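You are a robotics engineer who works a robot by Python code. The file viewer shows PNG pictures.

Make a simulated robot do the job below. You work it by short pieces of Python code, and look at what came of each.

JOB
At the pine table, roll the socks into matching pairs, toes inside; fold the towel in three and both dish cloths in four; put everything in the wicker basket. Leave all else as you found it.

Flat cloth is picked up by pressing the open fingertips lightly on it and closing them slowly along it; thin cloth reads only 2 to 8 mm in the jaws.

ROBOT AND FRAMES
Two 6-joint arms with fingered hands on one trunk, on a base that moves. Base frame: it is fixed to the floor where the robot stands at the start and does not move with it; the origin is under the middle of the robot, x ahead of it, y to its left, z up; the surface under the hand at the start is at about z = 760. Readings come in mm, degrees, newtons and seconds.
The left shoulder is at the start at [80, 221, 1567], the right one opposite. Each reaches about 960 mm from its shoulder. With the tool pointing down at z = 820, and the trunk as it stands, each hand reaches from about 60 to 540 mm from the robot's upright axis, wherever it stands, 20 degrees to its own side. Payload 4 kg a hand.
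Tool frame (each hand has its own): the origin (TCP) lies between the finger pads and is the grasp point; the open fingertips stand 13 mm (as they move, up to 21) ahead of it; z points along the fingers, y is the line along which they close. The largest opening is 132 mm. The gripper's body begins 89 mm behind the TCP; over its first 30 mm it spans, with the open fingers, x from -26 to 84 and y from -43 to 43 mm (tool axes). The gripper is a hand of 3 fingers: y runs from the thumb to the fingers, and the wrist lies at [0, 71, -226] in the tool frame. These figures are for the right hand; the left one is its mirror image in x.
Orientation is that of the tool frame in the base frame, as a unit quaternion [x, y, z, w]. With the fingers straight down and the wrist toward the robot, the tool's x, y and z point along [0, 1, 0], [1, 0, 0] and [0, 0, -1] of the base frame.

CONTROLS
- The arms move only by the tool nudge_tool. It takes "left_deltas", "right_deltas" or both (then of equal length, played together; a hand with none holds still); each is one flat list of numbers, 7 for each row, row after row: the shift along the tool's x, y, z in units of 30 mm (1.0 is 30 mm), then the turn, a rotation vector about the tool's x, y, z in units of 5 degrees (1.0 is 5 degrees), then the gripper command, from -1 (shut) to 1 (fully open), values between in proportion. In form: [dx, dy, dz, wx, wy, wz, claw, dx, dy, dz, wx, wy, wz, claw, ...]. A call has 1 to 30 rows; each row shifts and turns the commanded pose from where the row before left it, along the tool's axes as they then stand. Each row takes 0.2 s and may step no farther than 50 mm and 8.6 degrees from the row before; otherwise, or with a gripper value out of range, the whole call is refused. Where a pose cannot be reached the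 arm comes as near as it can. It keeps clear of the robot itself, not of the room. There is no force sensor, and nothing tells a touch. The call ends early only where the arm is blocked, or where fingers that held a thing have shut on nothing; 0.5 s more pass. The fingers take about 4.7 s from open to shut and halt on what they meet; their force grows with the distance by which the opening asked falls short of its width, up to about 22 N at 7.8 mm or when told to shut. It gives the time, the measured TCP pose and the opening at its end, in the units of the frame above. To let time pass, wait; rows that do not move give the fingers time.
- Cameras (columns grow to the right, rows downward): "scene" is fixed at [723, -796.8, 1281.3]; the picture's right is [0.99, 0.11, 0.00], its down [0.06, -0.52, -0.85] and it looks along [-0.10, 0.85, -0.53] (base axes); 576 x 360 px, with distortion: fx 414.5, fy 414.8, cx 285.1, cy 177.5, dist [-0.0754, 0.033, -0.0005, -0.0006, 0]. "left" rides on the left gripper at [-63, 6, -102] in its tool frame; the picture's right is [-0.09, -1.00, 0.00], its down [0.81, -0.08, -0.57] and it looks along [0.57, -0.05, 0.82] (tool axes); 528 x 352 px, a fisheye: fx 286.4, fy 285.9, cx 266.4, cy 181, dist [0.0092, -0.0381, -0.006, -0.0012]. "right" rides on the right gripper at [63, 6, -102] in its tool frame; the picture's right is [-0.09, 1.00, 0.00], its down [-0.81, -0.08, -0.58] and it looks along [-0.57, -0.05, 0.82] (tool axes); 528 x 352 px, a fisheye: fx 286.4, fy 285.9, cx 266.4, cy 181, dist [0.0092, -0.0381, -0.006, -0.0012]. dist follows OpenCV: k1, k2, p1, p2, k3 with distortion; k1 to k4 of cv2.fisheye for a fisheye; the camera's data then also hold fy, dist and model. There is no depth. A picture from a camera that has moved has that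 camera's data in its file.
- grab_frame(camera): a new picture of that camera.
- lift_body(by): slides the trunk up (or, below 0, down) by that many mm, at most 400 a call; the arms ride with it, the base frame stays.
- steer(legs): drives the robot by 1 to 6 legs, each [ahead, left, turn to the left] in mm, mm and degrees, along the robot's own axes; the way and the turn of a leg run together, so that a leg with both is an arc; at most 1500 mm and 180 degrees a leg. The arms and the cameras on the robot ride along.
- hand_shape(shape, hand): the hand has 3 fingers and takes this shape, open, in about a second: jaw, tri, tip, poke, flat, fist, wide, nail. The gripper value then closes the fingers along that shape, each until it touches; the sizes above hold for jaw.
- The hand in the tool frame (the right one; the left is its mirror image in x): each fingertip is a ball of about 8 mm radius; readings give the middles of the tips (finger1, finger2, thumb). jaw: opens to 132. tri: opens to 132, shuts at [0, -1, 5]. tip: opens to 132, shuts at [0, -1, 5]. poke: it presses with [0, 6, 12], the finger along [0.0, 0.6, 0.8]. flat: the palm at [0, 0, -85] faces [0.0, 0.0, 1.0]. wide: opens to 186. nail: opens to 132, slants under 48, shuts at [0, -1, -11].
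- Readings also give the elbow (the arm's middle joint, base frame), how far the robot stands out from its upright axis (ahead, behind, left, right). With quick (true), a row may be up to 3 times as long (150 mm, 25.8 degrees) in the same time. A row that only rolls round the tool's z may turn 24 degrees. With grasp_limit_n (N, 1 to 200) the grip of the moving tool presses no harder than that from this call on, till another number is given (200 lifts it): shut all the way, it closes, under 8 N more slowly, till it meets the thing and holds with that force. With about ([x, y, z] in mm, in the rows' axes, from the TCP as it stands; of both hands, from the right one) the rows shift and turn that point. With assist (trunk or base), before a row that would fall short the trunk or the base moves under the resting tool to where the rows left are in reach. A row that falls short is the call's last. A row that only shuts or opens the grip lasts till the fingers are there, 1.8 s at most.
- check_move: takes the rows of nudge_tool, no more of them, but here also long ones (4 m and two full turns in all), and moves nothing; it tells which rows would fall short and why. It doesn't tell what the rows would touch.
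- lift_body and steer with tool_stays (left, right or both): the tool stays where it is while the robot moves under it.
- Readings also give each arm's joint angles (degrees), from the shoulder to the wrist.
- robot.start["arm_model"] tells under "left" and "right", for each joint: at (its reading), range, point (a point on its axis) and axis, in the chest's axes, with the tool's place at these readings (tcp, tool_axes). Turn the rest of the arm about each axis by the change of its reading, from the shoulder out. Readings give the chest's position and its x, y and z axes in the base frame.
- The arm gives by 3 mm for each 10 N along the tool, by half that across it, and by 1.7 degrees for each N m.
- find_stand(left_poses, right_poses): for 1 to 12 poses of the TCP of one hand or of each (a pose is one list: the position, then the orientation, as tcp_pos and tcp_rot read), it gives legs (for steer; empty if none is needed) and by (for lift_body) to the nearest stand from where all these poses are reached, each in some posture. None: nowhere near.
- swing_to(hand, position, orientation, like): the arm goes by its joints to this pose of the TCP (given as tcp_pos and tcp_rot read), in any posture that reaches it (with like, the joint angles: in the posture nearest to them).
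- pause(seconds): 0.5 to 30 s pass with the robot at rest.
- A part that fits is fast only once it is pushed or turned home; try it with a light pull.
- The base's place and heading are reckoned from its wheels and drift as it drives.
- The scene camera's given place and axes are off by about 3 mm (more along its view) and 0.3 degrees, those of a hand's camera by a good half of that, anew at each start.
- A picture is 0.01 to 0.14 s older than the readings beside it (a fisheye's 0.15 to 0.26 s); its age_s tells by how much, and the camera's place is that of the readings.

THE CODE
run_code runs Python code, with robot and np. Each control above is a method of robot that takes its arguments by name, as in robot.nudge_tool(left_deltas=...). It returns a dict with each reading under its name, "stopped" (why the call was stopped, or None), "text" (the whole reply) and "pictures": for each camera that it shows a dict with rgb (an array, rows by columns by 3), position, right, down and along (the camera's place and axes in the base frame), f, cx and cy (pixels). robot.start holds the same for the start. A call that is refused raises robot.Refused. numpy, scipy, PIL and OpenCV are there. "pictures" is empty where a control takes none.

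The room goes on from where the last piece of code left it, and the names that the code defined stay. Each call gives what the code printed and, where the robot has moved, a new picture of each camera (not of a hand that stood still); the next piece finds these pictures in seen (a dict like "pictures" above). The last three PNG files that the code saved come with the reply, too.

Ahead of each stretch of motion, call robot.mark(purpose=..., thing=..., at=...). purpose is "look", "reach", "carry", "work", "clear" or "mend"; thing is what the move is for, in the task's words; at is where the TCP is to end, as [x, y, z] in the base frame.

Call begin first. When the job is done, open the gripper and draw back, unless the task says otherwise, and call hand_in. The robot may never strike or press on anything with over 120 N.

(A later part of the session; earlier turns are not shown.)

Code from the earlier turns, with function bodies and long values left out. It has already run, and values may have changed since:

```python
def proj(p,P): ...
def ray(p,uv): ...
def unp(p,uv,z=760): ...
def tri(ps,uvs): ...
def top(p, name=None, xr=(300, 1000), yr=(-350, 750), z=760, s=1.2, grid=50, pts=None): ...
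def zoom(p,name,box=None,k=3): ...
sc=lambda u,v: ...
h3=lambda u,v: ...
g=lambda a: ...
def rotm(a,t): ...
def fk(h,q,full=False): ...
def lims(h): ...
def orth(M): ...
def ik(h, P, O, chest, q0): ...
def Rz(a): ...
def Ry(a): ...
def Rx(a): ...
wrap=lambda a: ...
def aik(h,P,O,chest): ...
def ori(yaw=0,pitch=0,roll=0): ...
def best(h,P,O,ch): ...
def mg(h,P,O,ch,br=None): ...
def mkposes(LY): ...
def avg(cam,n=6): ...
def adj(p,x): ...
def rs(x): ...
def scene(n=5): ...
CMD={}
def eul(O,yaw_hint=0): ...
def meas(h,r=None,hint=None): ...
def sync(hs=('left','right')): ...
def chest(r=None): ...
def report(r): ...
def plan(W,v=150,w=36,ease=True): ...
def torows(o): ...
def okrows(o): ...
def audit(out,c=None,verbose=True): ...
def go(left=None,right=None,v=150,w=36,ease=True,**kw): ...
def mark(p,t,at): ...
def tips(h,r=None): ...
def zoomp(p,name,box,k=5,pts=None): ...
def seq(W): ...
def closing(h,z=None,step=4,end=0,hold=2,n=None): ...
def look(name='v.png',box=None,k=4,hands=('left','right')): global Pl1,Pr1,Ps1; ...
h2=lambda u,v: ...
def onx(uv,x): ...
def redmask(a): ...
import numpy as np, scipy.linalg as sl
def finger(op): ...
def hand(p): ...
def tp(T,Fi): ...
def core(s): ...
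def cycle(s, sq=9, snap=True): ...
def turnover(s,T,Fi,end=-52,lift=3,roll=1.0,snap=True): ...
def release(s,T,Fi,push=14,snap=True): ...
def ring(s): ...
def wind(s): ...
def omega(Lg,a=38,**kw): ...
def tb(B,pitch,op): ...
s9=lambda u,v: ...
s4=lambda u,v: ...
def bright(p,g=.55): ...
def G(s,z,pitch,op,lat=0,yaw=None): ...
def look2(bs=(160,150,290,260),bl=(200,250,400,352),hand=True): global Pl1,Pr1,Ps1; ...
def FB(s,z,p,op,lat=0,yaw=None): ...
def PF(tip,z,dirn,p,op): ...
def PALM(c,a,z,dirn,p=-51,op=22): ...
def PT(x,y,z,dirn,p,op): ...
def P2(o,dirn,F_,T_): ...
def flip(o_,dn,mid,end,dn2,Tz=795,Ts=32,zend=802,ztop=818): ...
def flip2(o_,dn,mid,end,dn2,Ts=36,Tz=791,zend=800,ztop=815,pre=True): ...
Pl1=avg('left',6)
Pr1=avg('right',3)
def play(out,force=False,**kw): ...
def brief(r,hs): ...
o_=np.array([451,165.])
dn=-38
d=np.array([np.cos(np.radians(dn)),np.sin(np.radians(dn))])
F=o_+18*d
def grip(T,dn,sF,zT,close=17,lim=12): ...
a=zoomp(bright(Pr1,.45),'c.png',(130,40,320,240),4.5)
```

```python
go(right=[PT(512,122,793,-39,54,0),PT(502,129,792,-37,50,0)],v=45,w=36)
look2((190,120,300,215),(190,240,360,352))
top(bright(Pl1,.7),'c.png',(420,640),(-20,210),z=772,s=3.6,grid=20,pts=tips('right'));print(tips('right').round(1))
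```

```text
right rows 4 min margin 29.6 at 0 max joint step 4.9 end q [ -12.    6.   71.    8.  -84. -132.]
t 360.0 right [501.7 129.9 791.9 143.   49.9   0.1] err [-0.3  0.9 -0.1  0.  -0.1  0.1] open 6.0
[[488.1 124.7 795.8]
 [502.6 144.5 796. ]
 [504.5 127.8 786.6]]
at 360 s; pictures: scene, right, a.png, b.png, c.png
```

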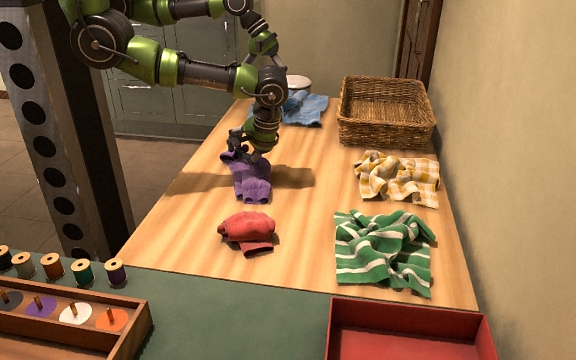

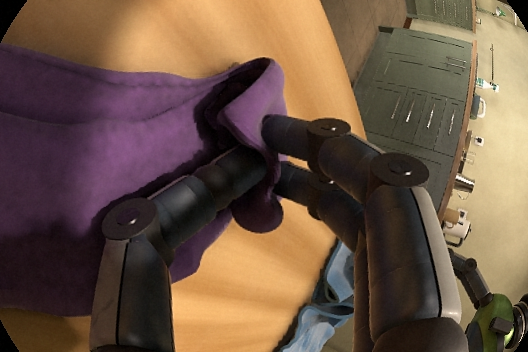

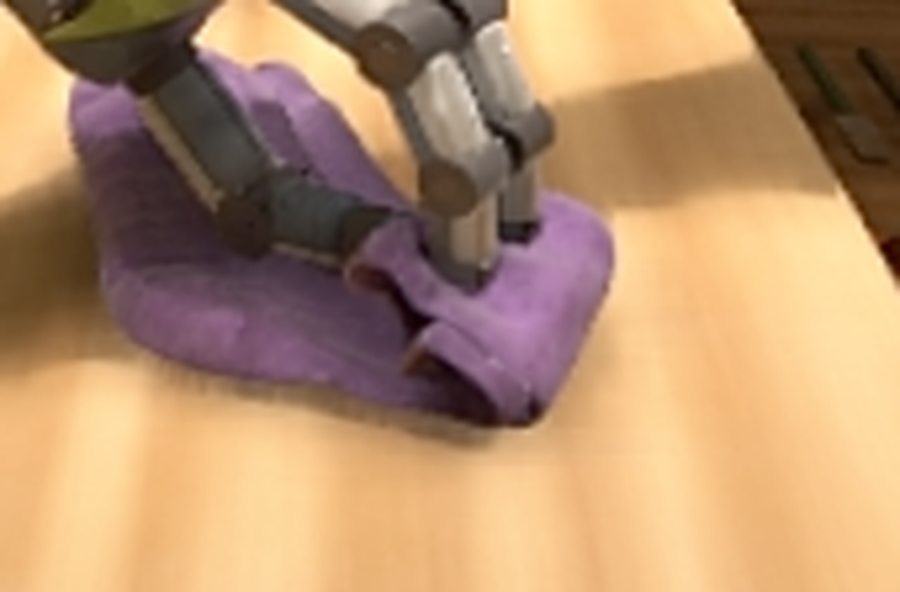

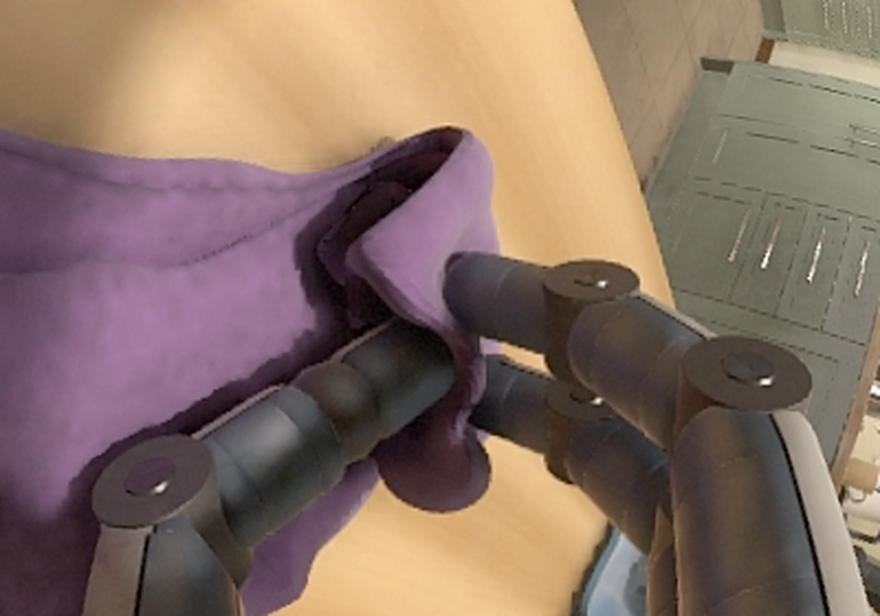

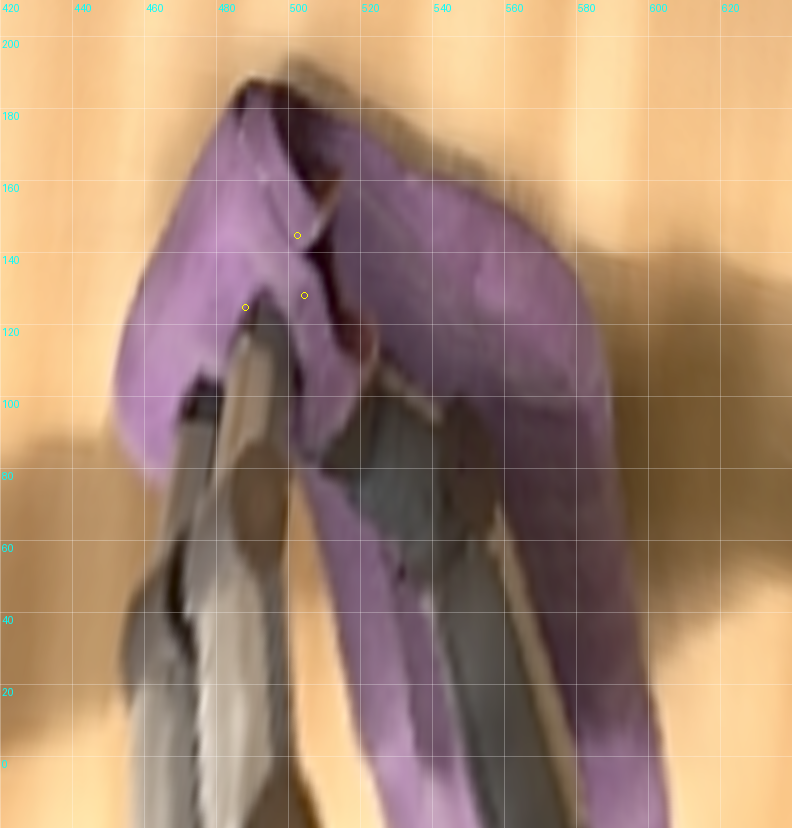

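```python
def gait(o_,dn,sF,sT,zF=785,zT=782,zl=808,pre=[]):
    o_=np.array(o_,float);d=np.array([np.cos(np.radians(dn)),np.sin(np.radians(dn))]);F=o_+sF*d
    return go(right=pre+[PF(F,zF+5,dn,24,2),PF(F,zF+1,dn,4,4),PF(F,zF,dn,-12,18),P2(o_,dn,(sF,zF+4),(sT+16,zl)),P2(o_,dn,(sF-2,zF+14),(sT+4,zl-1)),P2(o_,dn,(sF-8,zF+16),(sT,zT+4)),P2(o_,dn,(-15,zF+10),(sT,zT))],v=70,w=40)
gait((466,157),-36,23,43,zF=785,zT=783,pre=[PT(493,136,792,-36,44,0)])
look2((190,120,300,215),(190,240,360,352))
top(bright(Pr1,.55),'c.png',(420,640),(-20,210),z=778,s=3.6,grid=20,pts=tips('right'));print(tips('right').round(1))
```

```text
right rows 32 min margin 25.3 at 14 max joint step 9.1 end q [ -38.   -9.   94.  -28.  -78. -102.]
t 367.6 right [477.4 150.  793.9 143.9  11.6  -0.2] err [-0.7  1.8  0.2 -0.1 -0.1 -0.2] open 43.4
[[445.2 158.  795.6]
 [459.8 177.9 794.2]
 [501.2 132.6 783.8]]
at 368 s; pictures: scene, right, a.png, b.png, c.png
```

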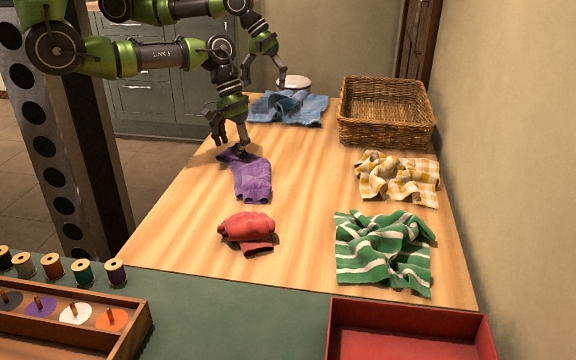

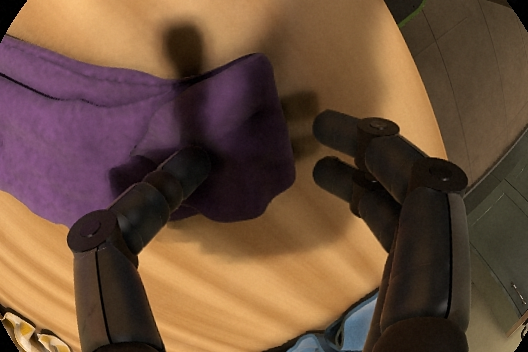

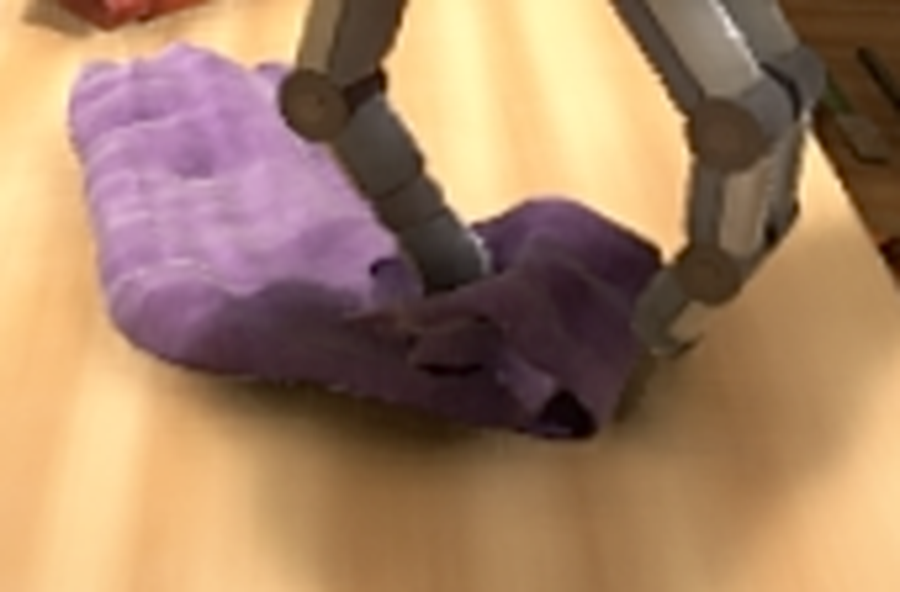

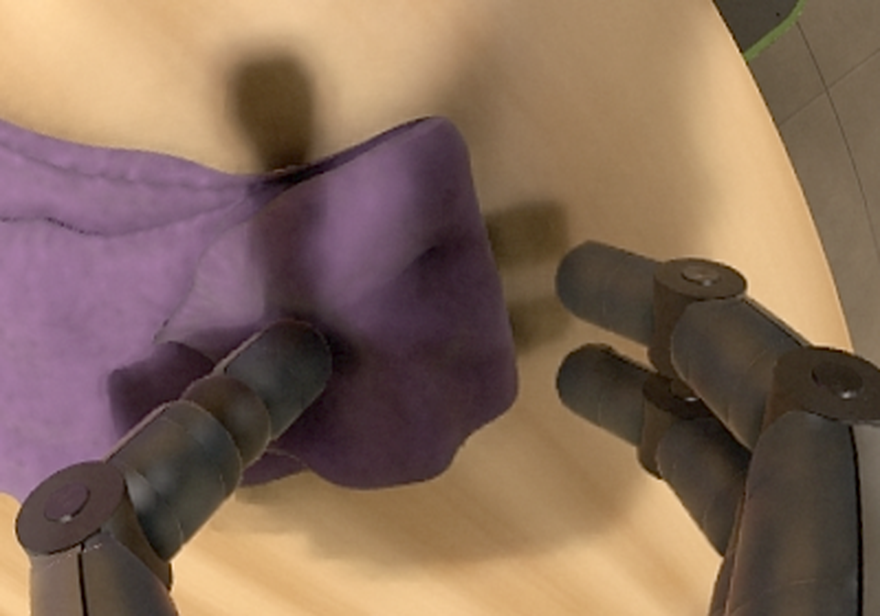

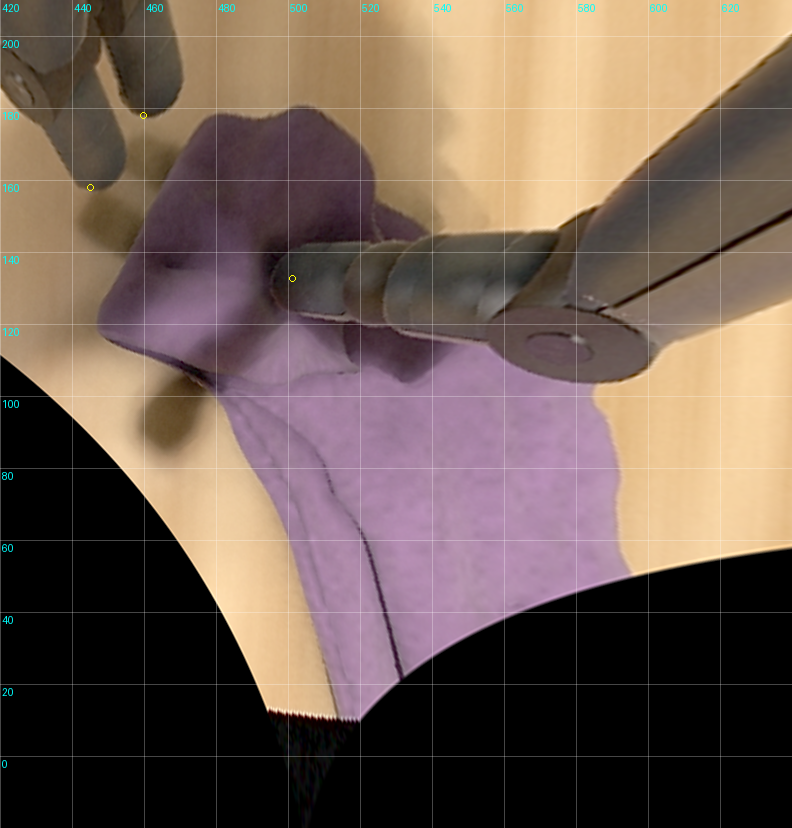

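```python
dn=-33;T=np.array([509,127.])
go(right=[P2(T,dn,(-67,786),(-3,785)),P2(T,dn,(-66,768.8),(0,775))],v=50,w=36)
go(right=[P2(T,dn,(-40,768.8),(0,775)),P2(T,dn,(-12,769.3),(0,775.5))],v=24,w=25,grasp_limit_n=12)
look2((190,120,300,215),(190,240,360,352));print(tips('right').round(1),CMD['right'])
```

```text
right rows 4 min margin 37.1 at 0 max joint step 7.0 end q [-49. -10.  89. -47. -77. -87.]
t 368.8 right [480.2 146.8 777.8 146.9  -5.4  -0.1] err [-0.7  1.6  1.1 -0.1 -0.  -0.1] open 49.9
right rows 11 min margin 31.1 at 11 max joint step 4.6 end q [-58.  -7.  78. -68. -84. -71.]
t 371.5 right [502.9 132.2 777.4 146.9 -27.6  -0. ] err [-0.1  1.3  0.2 -0.1 -0.3 -0. ] open 12.5
[[489.8 126.3 769.6]
 [502.7 147.2 769.9]
 [511.7 126.8 780.5]] [503.  130.9 777.2 147.  -27.3   0.   -0. ]
at 372 s; pictures: scene, right, a.png, b.png, c.png
```

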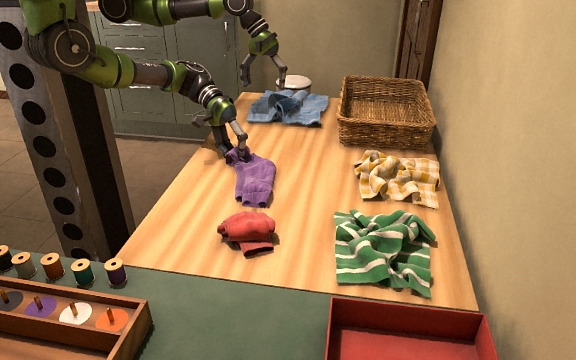

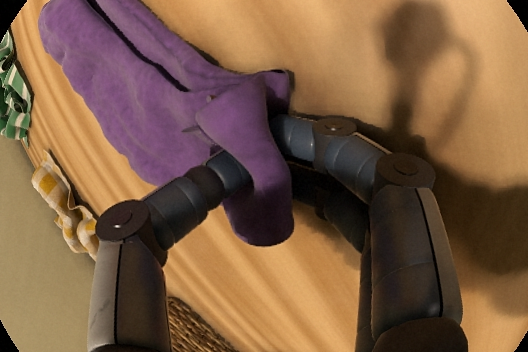

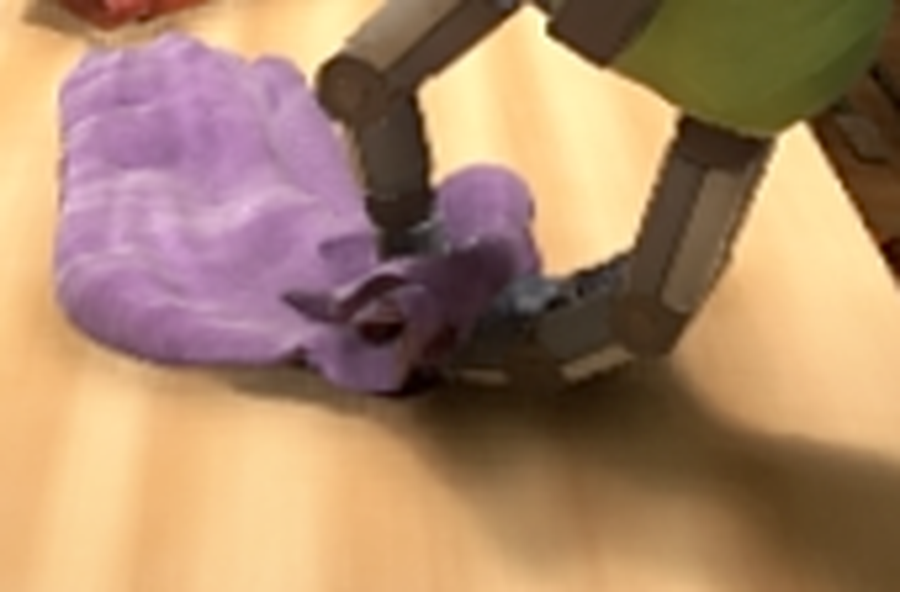

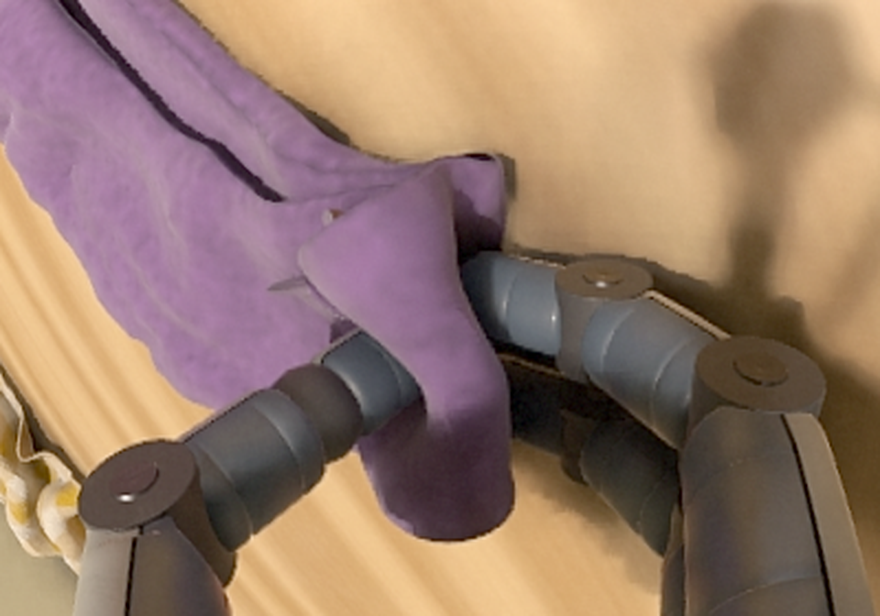

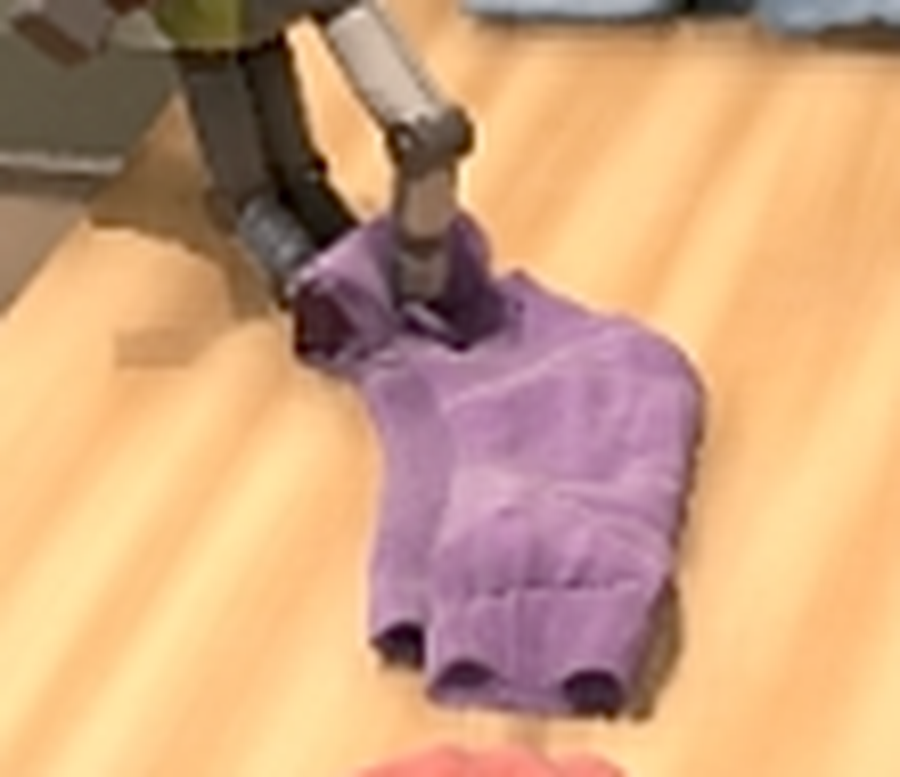

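```python
go(right=[PT(506,129,800,-35,8,0),PT(515,122,814,-39,52,0),PT(524,114,810,-43,70,0),PT(534,103,797,-48,60,0)],v=60,w=42)
look2((190,120,300,215),(210,240,380,352))
top(bright(Pl1,.7),'c.png',(420,640),(-20,210),z=772,s=3.6,grid=20,pts=tips('right'));print(tips('right').round(1))
```

```text
right rows 18 min margin 26.3 at 14 max joint step 10.8 end q [  -2.   13.   59.   15.  -85. -133.]
t 375.6 right [533.2 104.1 797.6 132.   60.3  -0. ] err [-0.8  1.1  0.6  0.   0.3 -0. ] open 8.6
[[518.4 103.2 805.1]
 [535.4 118.8 804.7]
 [535.1 102.3 788.9]]
at 376 s; pictures: scene, right, a.png, b.png, c.png
```

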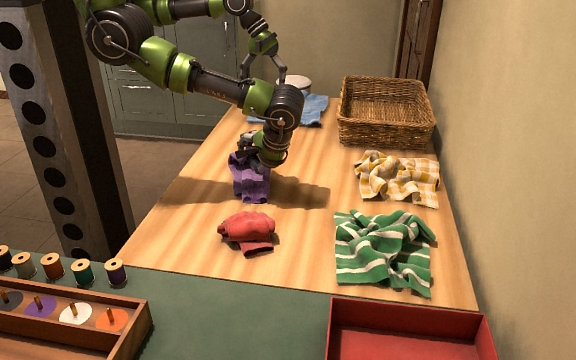

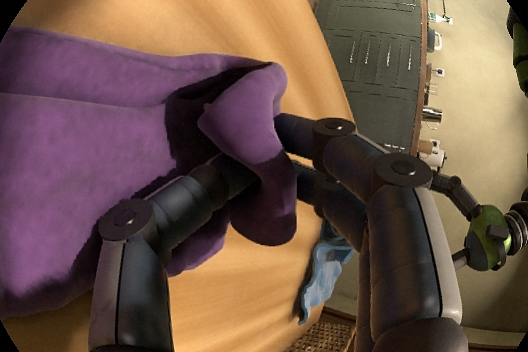

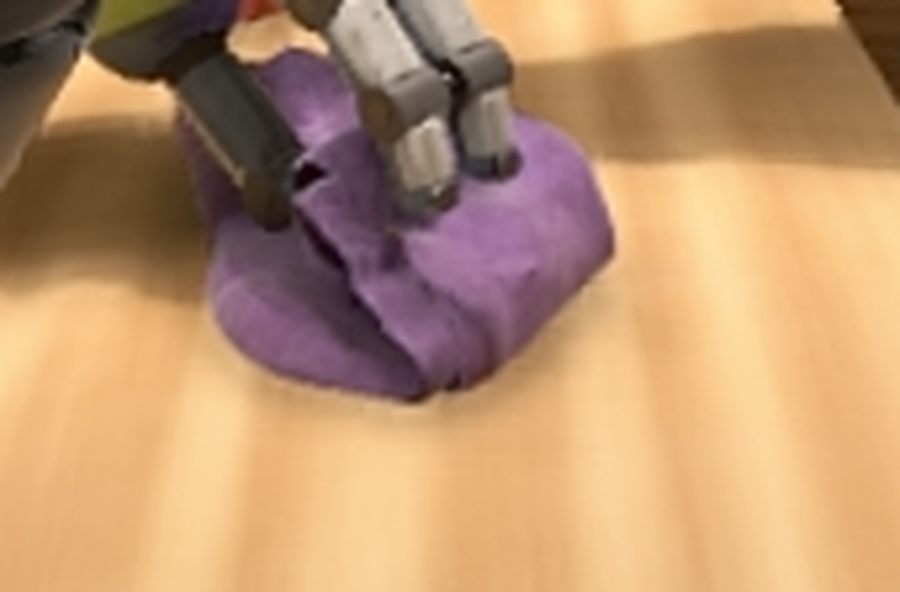

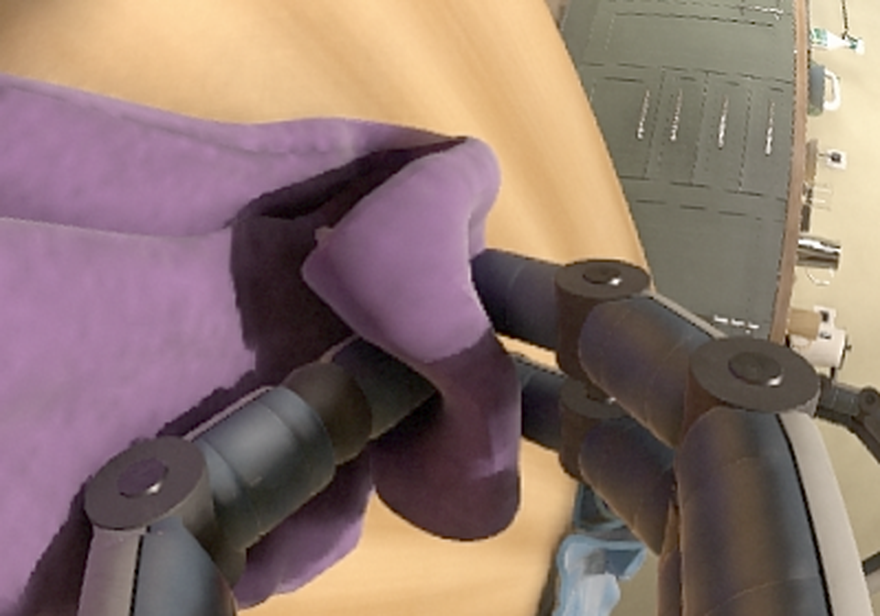

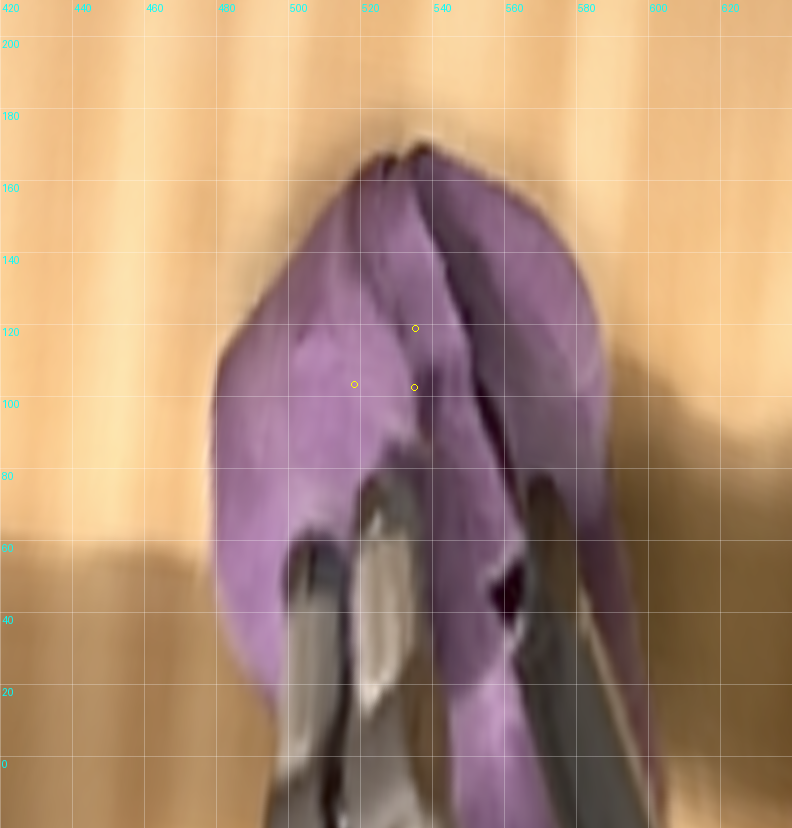

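```python
dn=-44;F=np.array([513,129.])
go(right=[PT(525,113,795,-46,56,0),PT(517,123,794,dn,54,0),P2(F,dn,(0,799),(20,783)),P2(F,dn,(3,795),(48,785)),P2(F,dn,(8,793),(56,800))],v=50,w=36)
look2((190,120,300,215),(200,240,370,352))
top(bright(Pr1,.55),'c.png',(420,640),(-20,210),z=785,s=3.6,grid=20,pts=tips('right'));print(tips('right').round(1))
```

```text
right rows 13 min margin 30.4 at 0 max joint step 7.5 end q [-40.  -6.  89. -49. -81. -88.]
t 378.7 right [535.  108.6 801.5 135.9  -8.5  -0. ] err [-0.5  1.3  0.3 -0.1 -0.2 -0. ] open 32.0
[[509.9 115.8 792.6]
 [527.3 134.  792. ]
 [553.4  90.8 802. ]]
at 379 s; pictures: scene, right, a.png, b.png, c.png
```

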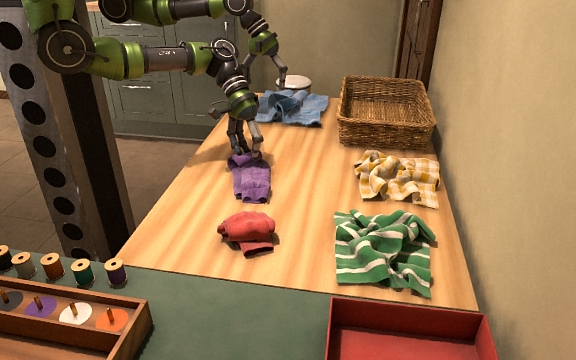

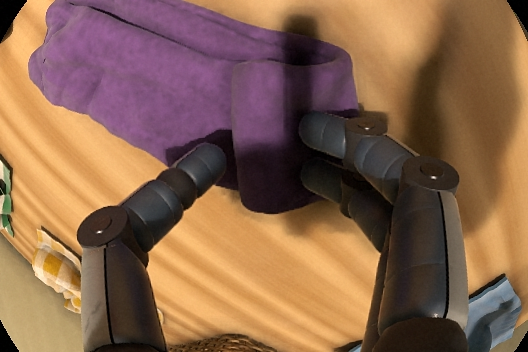

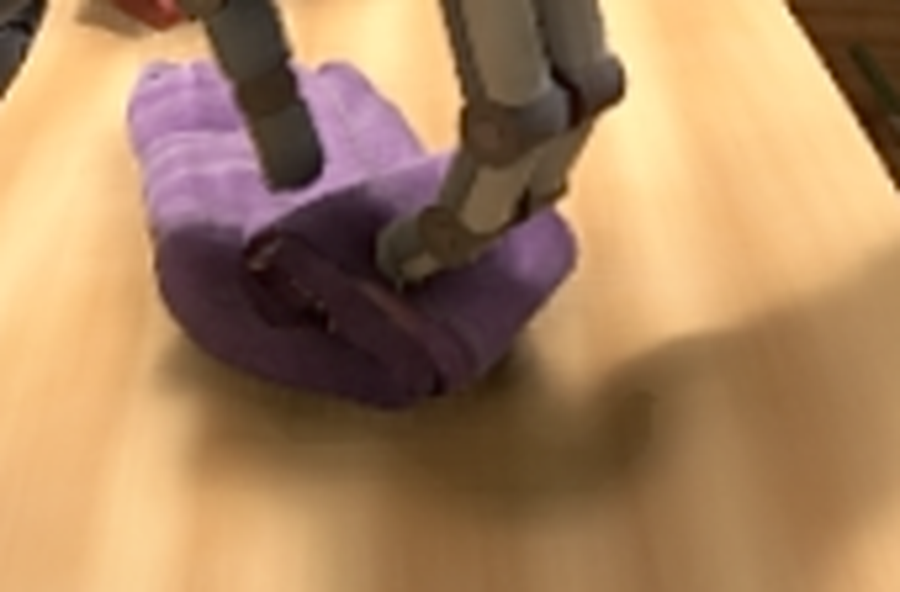

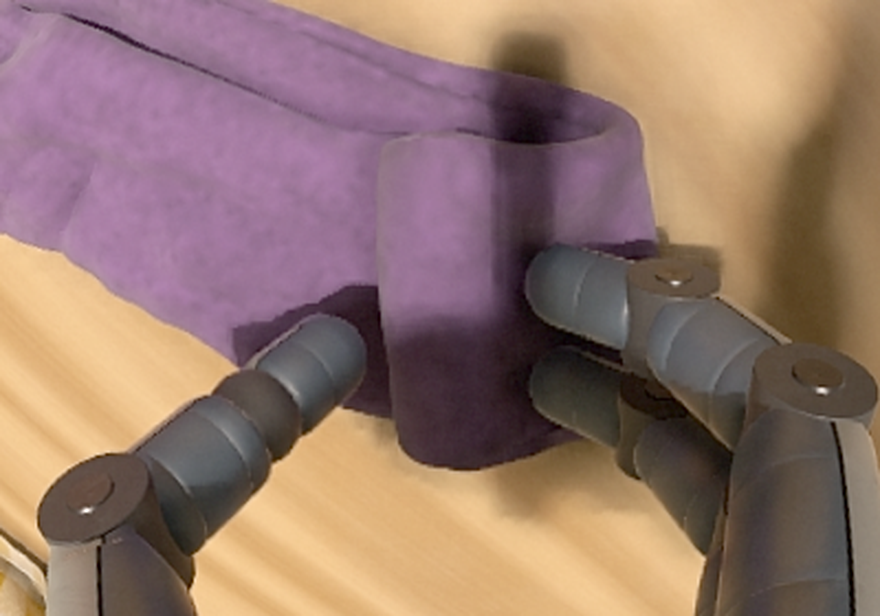

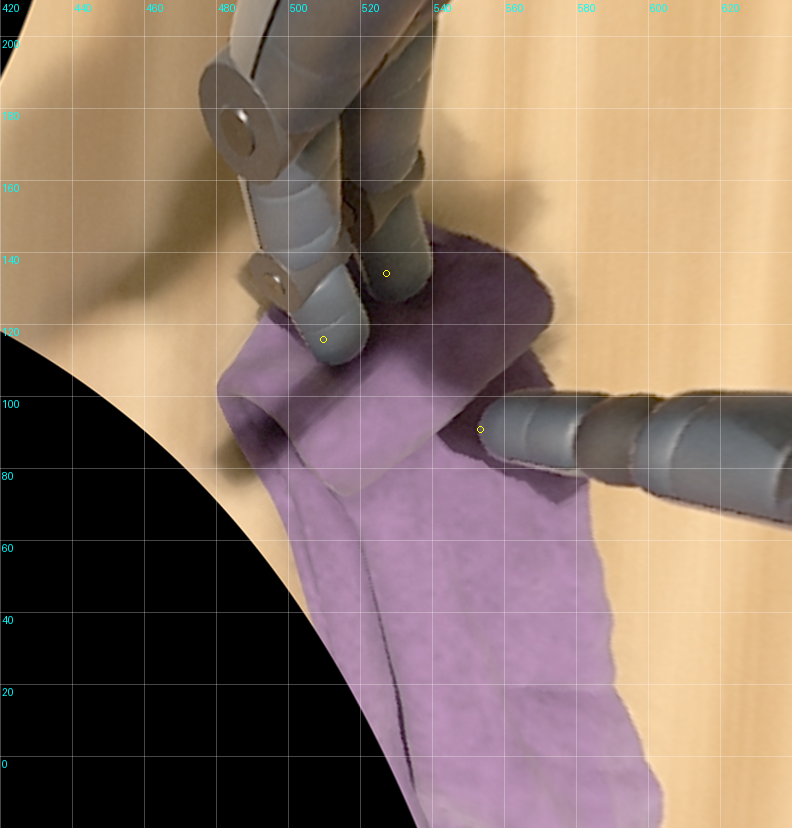

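```python
o_=np.array([501,134.]);dn=-46
go(right=[P2(o_,dn+1,(18,797),(66,814)),P2(o_,dn,(16,803),(49,812)),P2(o_,dn,(12,805),(47,790)),P2(o_,dn,(-14,797),(47,783)),P2(o_,dn,(-16,769),(47,780))],v=70,w=40)
look2((190,120,300,215),(200,240,370,352))
top(bright(Pr1,.55),'c.png',(420,640),(-20,210),z=780,s=3.6,grid=20,pts=tips('right'));print(tips('right').round(1))
```

```text
right rows 24 min margin 27.1 at 5 max joint step 8.8 end q [-46.  -6.  84. -50. -84. -80.]
t 383.9 right [510.6 124.3 779.9 134.1 -10.    0.1] err [-0.6  0.9  0.7  0.1 -0.1  0.1] open 47.6
[[479.6 137.7 769.9]
 [497.8 155.3 769.2]
 [533.8 100.8 782.1]]
at 384 s; pictures: scene, right, a.png, b.png, c.png
```

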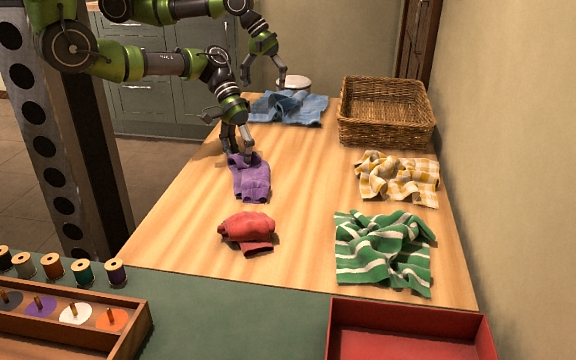

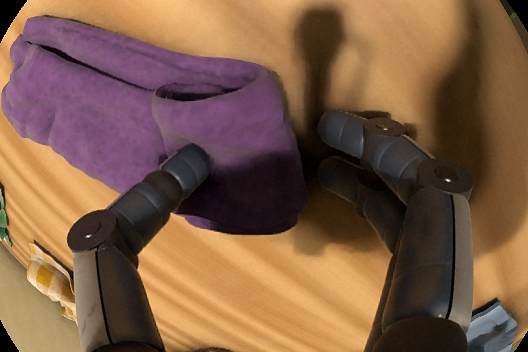

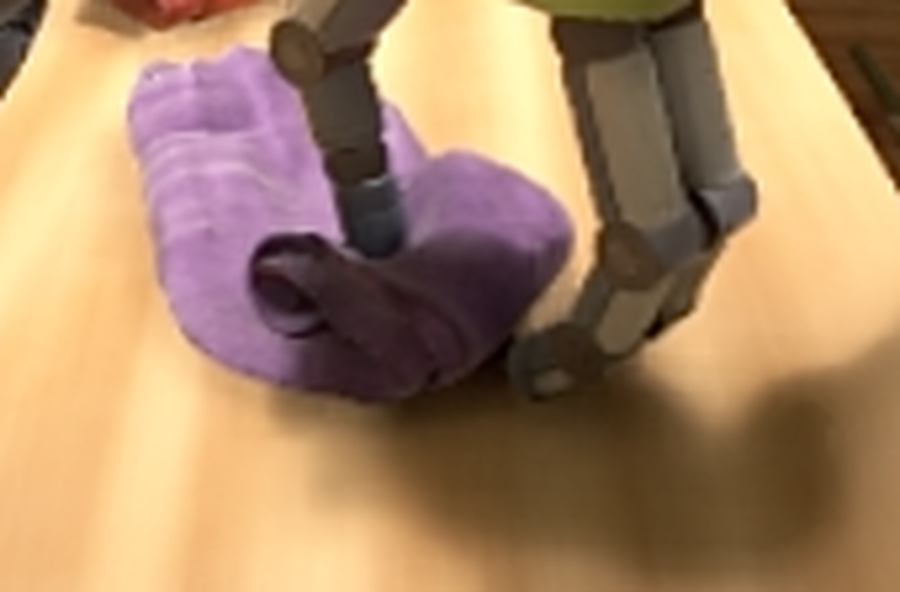

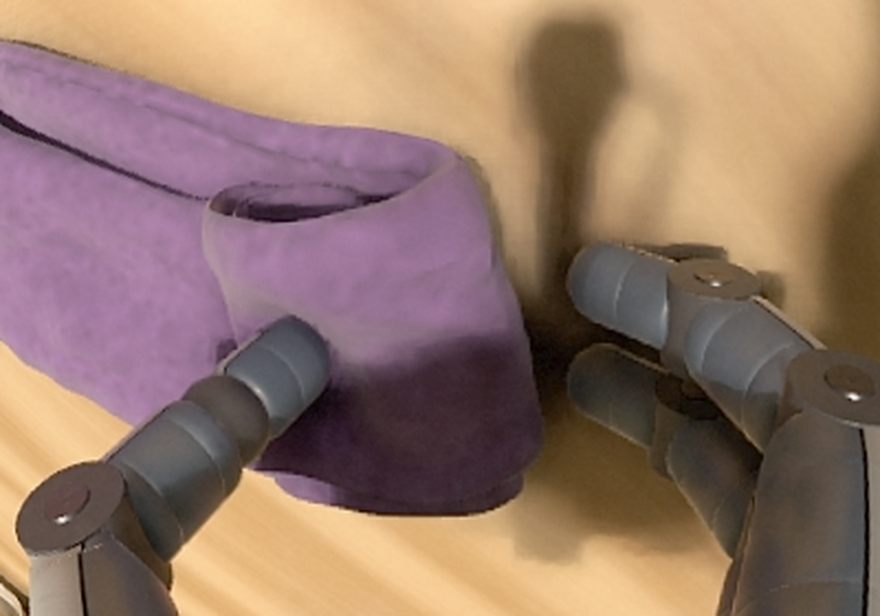

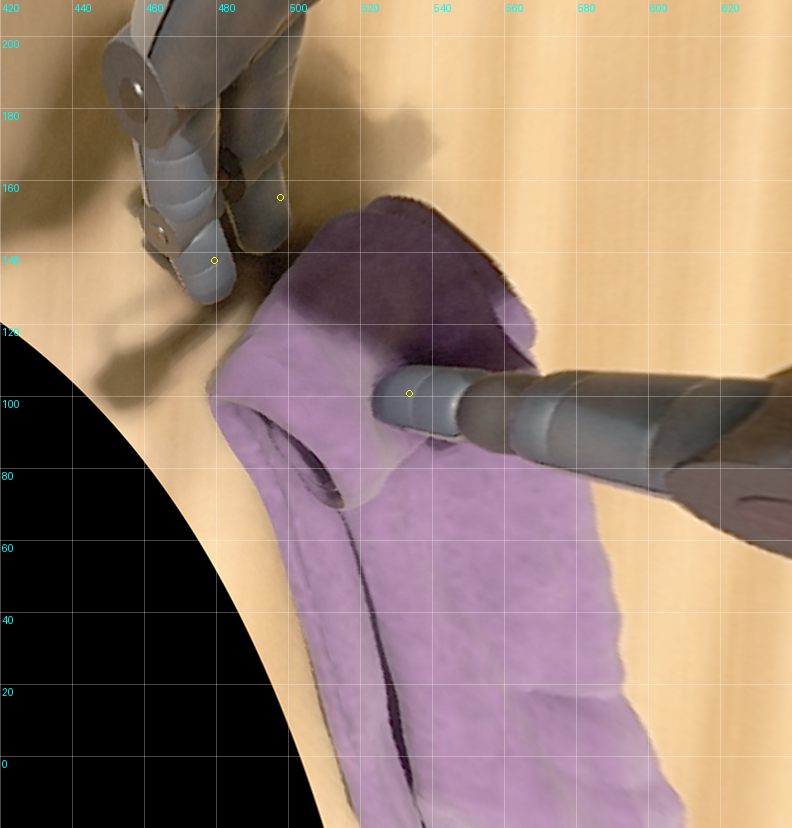

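```python
T=o_+47*np.array([np.cos(np.radians(dn)),np.sin(np.radians(dn))])
go(right=[P2(T,dn,(-40,768.8),(0,779)),P2(T,dn,(-14,770),(0,778))],v=24,w=25,grasp_limit_n=14)
look2((190,120,300,215),(200,240,370,352));print(tips('right').round(1),CMD['right'])
```

```text
right rows 11 min margin 24.1 at 11 max joint step 3.0 end q [-53.  -2.  71. -68. -91. -67.]
t 387.0 right [526.3 108.7 779.  133.9 -29.6  -0.2] err [-0.8  1.8  0.8 -0.1  0.2 -0.2] open 15.3
[[511.6 107.3 770.9]
 [529.1 123.4 769.6]
 [533.7 100.9 782.5]] [527.1 106.9 778.2 134.  -29.7   0.    0.1]
at 387 s; pictures: scene, right, a.png, b.png, c.png
```

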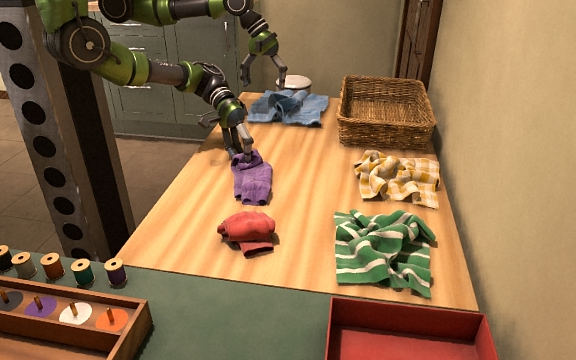

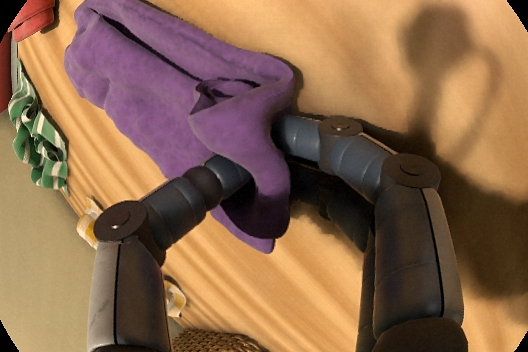

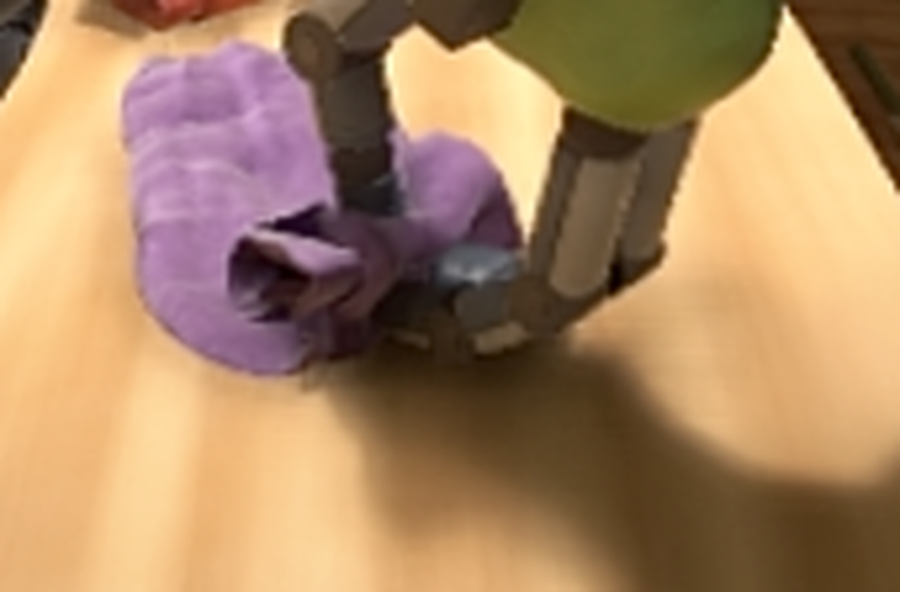

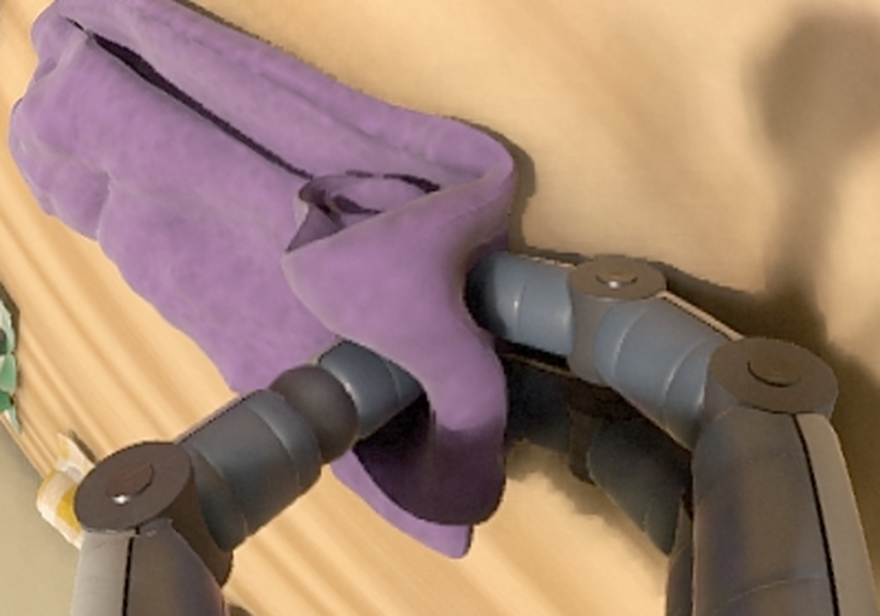

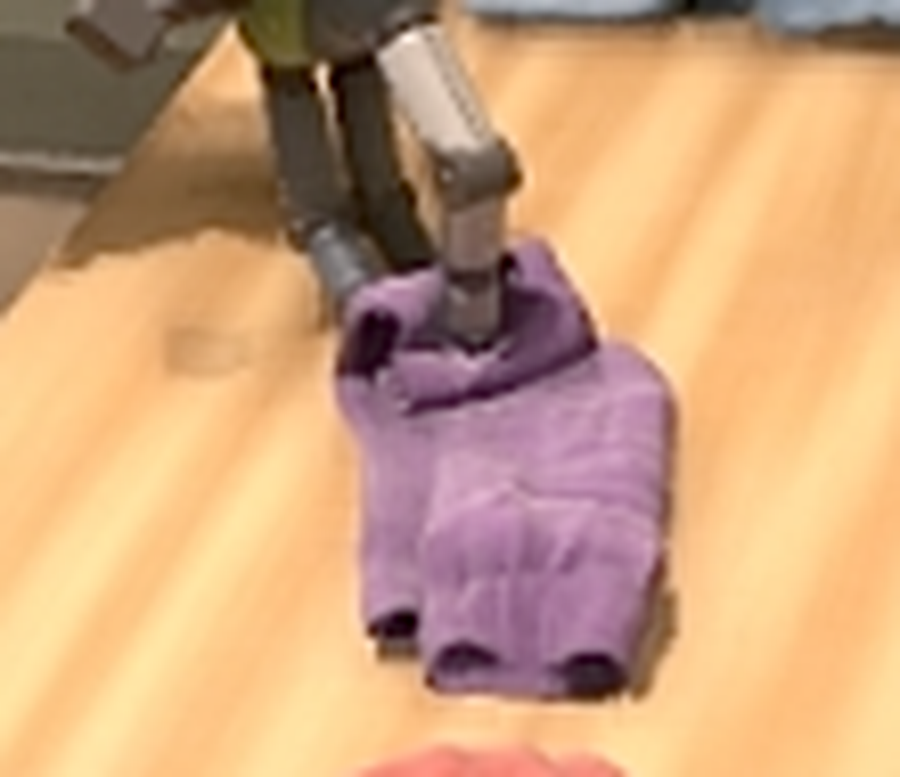

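```python
go(right=[PT(529,104,800,-49,8,0),PT(537,92,818,-57,54,0),PT(544,79,814,-64,76,0),PT(551,60,800,-70,63,0)],v=60,w=42)
look2((190,120,300,215),(220,240,390,352))
a=zoomp(bright(Pr1,.45),'c.png',(130,40,320,260),4.5);a.rotate(90,expand=True).save('c.png');print(tips('right').round(1))
```

```text
right rows 20 min margin 24.1 at 0 max joint step 9.5 end q [   9.    8.   64.   20.  -84. -123.]
t 391.6 right [550.6  60.6 800.3 109.9  62.8   0.2] err [-0.4  0.6  0.3 -0.1 -0.2  0.2] open 13.5
[[537.1  63.9 809.8]
 [559.   73.1 808.3]
 [551.6  57.9 792.2]]
at 394 s; pictures: scene, right, a.png, b.png, c.png
```

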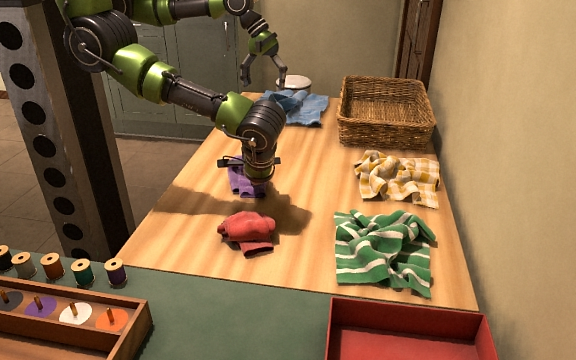

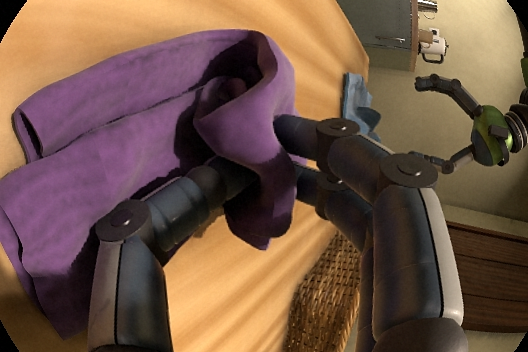

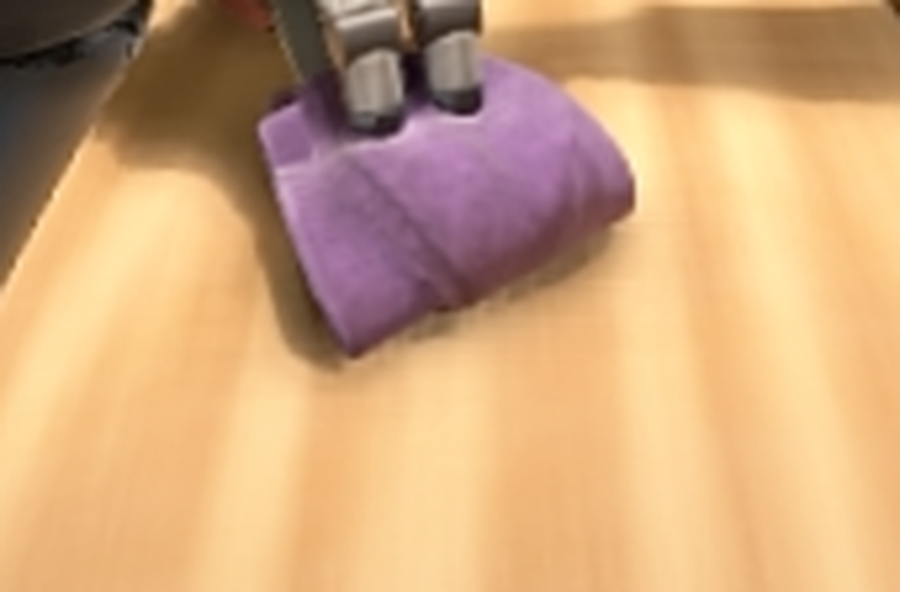

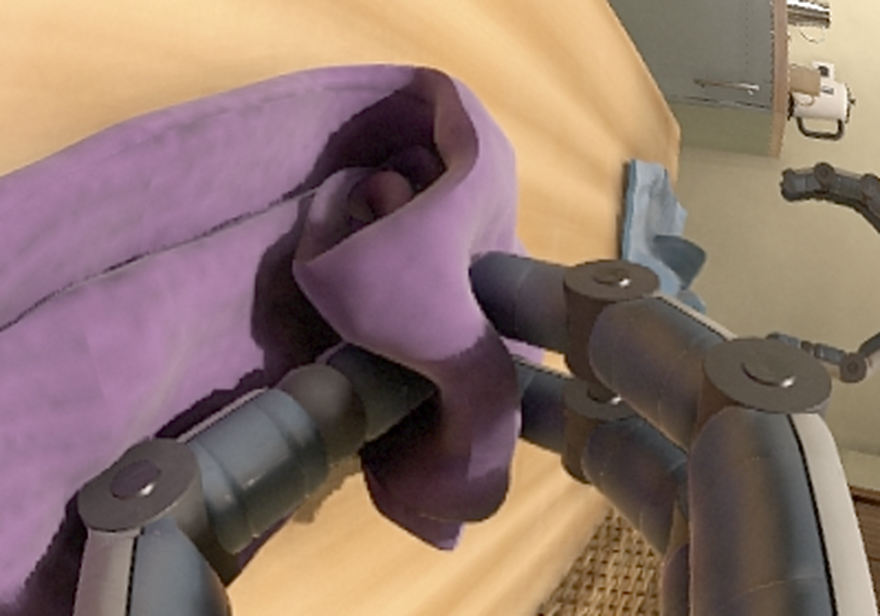

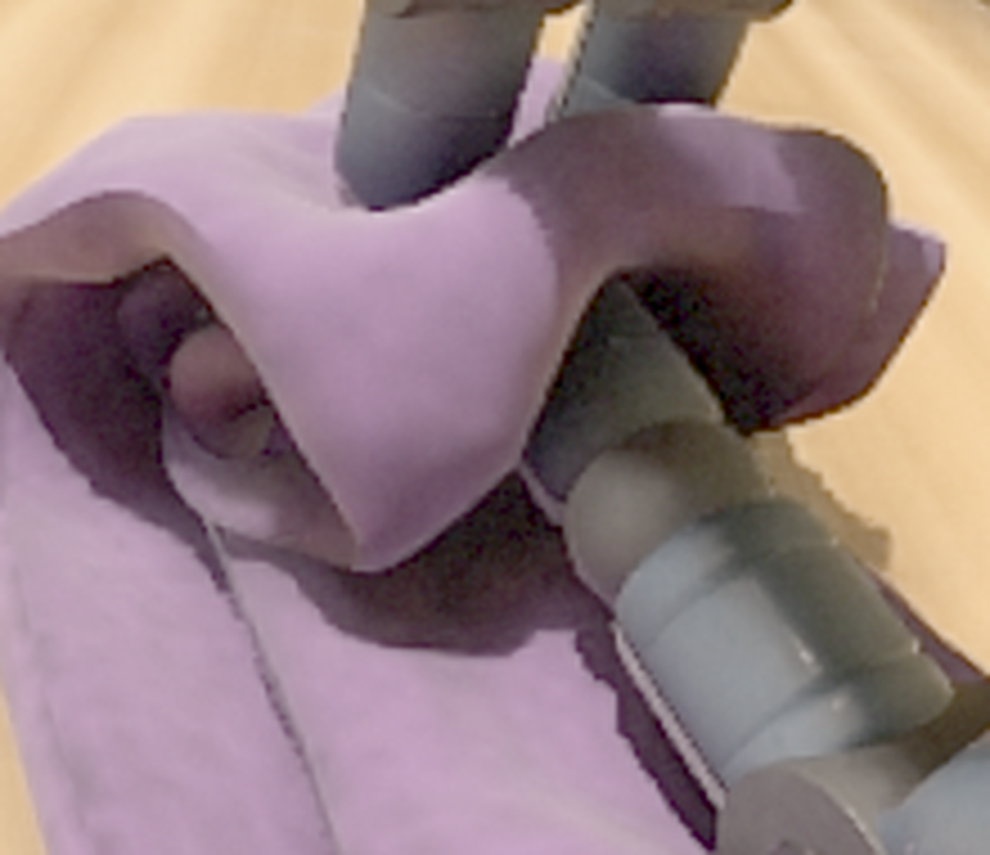

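```python
dn=-69;F=np.array([541,86.])
go(right=[PT(547,70,798,-70,58,0),PT(543,80,797,dn,54,0),P2(F,dn,(0,803),(21,784)),P2(F,dn,(3,799),(50,785)),P2(F,dn,(8,797),(58,804))],v=50,w=36)
look2((190,120,300,215),(210,240,380,352))
top(bright(Pr1,.55),'c.png',(450,670),(-90,170),z=785,s=3.4,grid=20,pts=tips('right'))
top(bright(Pl1,.7),'b.png',(450,670),(-90,170),z=772,s=3.4,grid=20,pts=tips('right'));print(tips('right').round(1))
```

```text
right rows 13 min margin 22.2 at 13 max joint step 7.0 end q [-31.  -2.  86. -47. -93. -78.]
t 400.0 right [551.8  57.2 805.6 110.9  -8.1  -0. ] err [-0.8  1.4  0.3 -0.1 -0.1 -0. ] open 34.3
[[532.4  75.  796.9]
 [554.3  84.3 797.3]
 [561.5  32.7 804.8]]
at 400 s; pictures: scene, right, a.png, c.png, b.png
```

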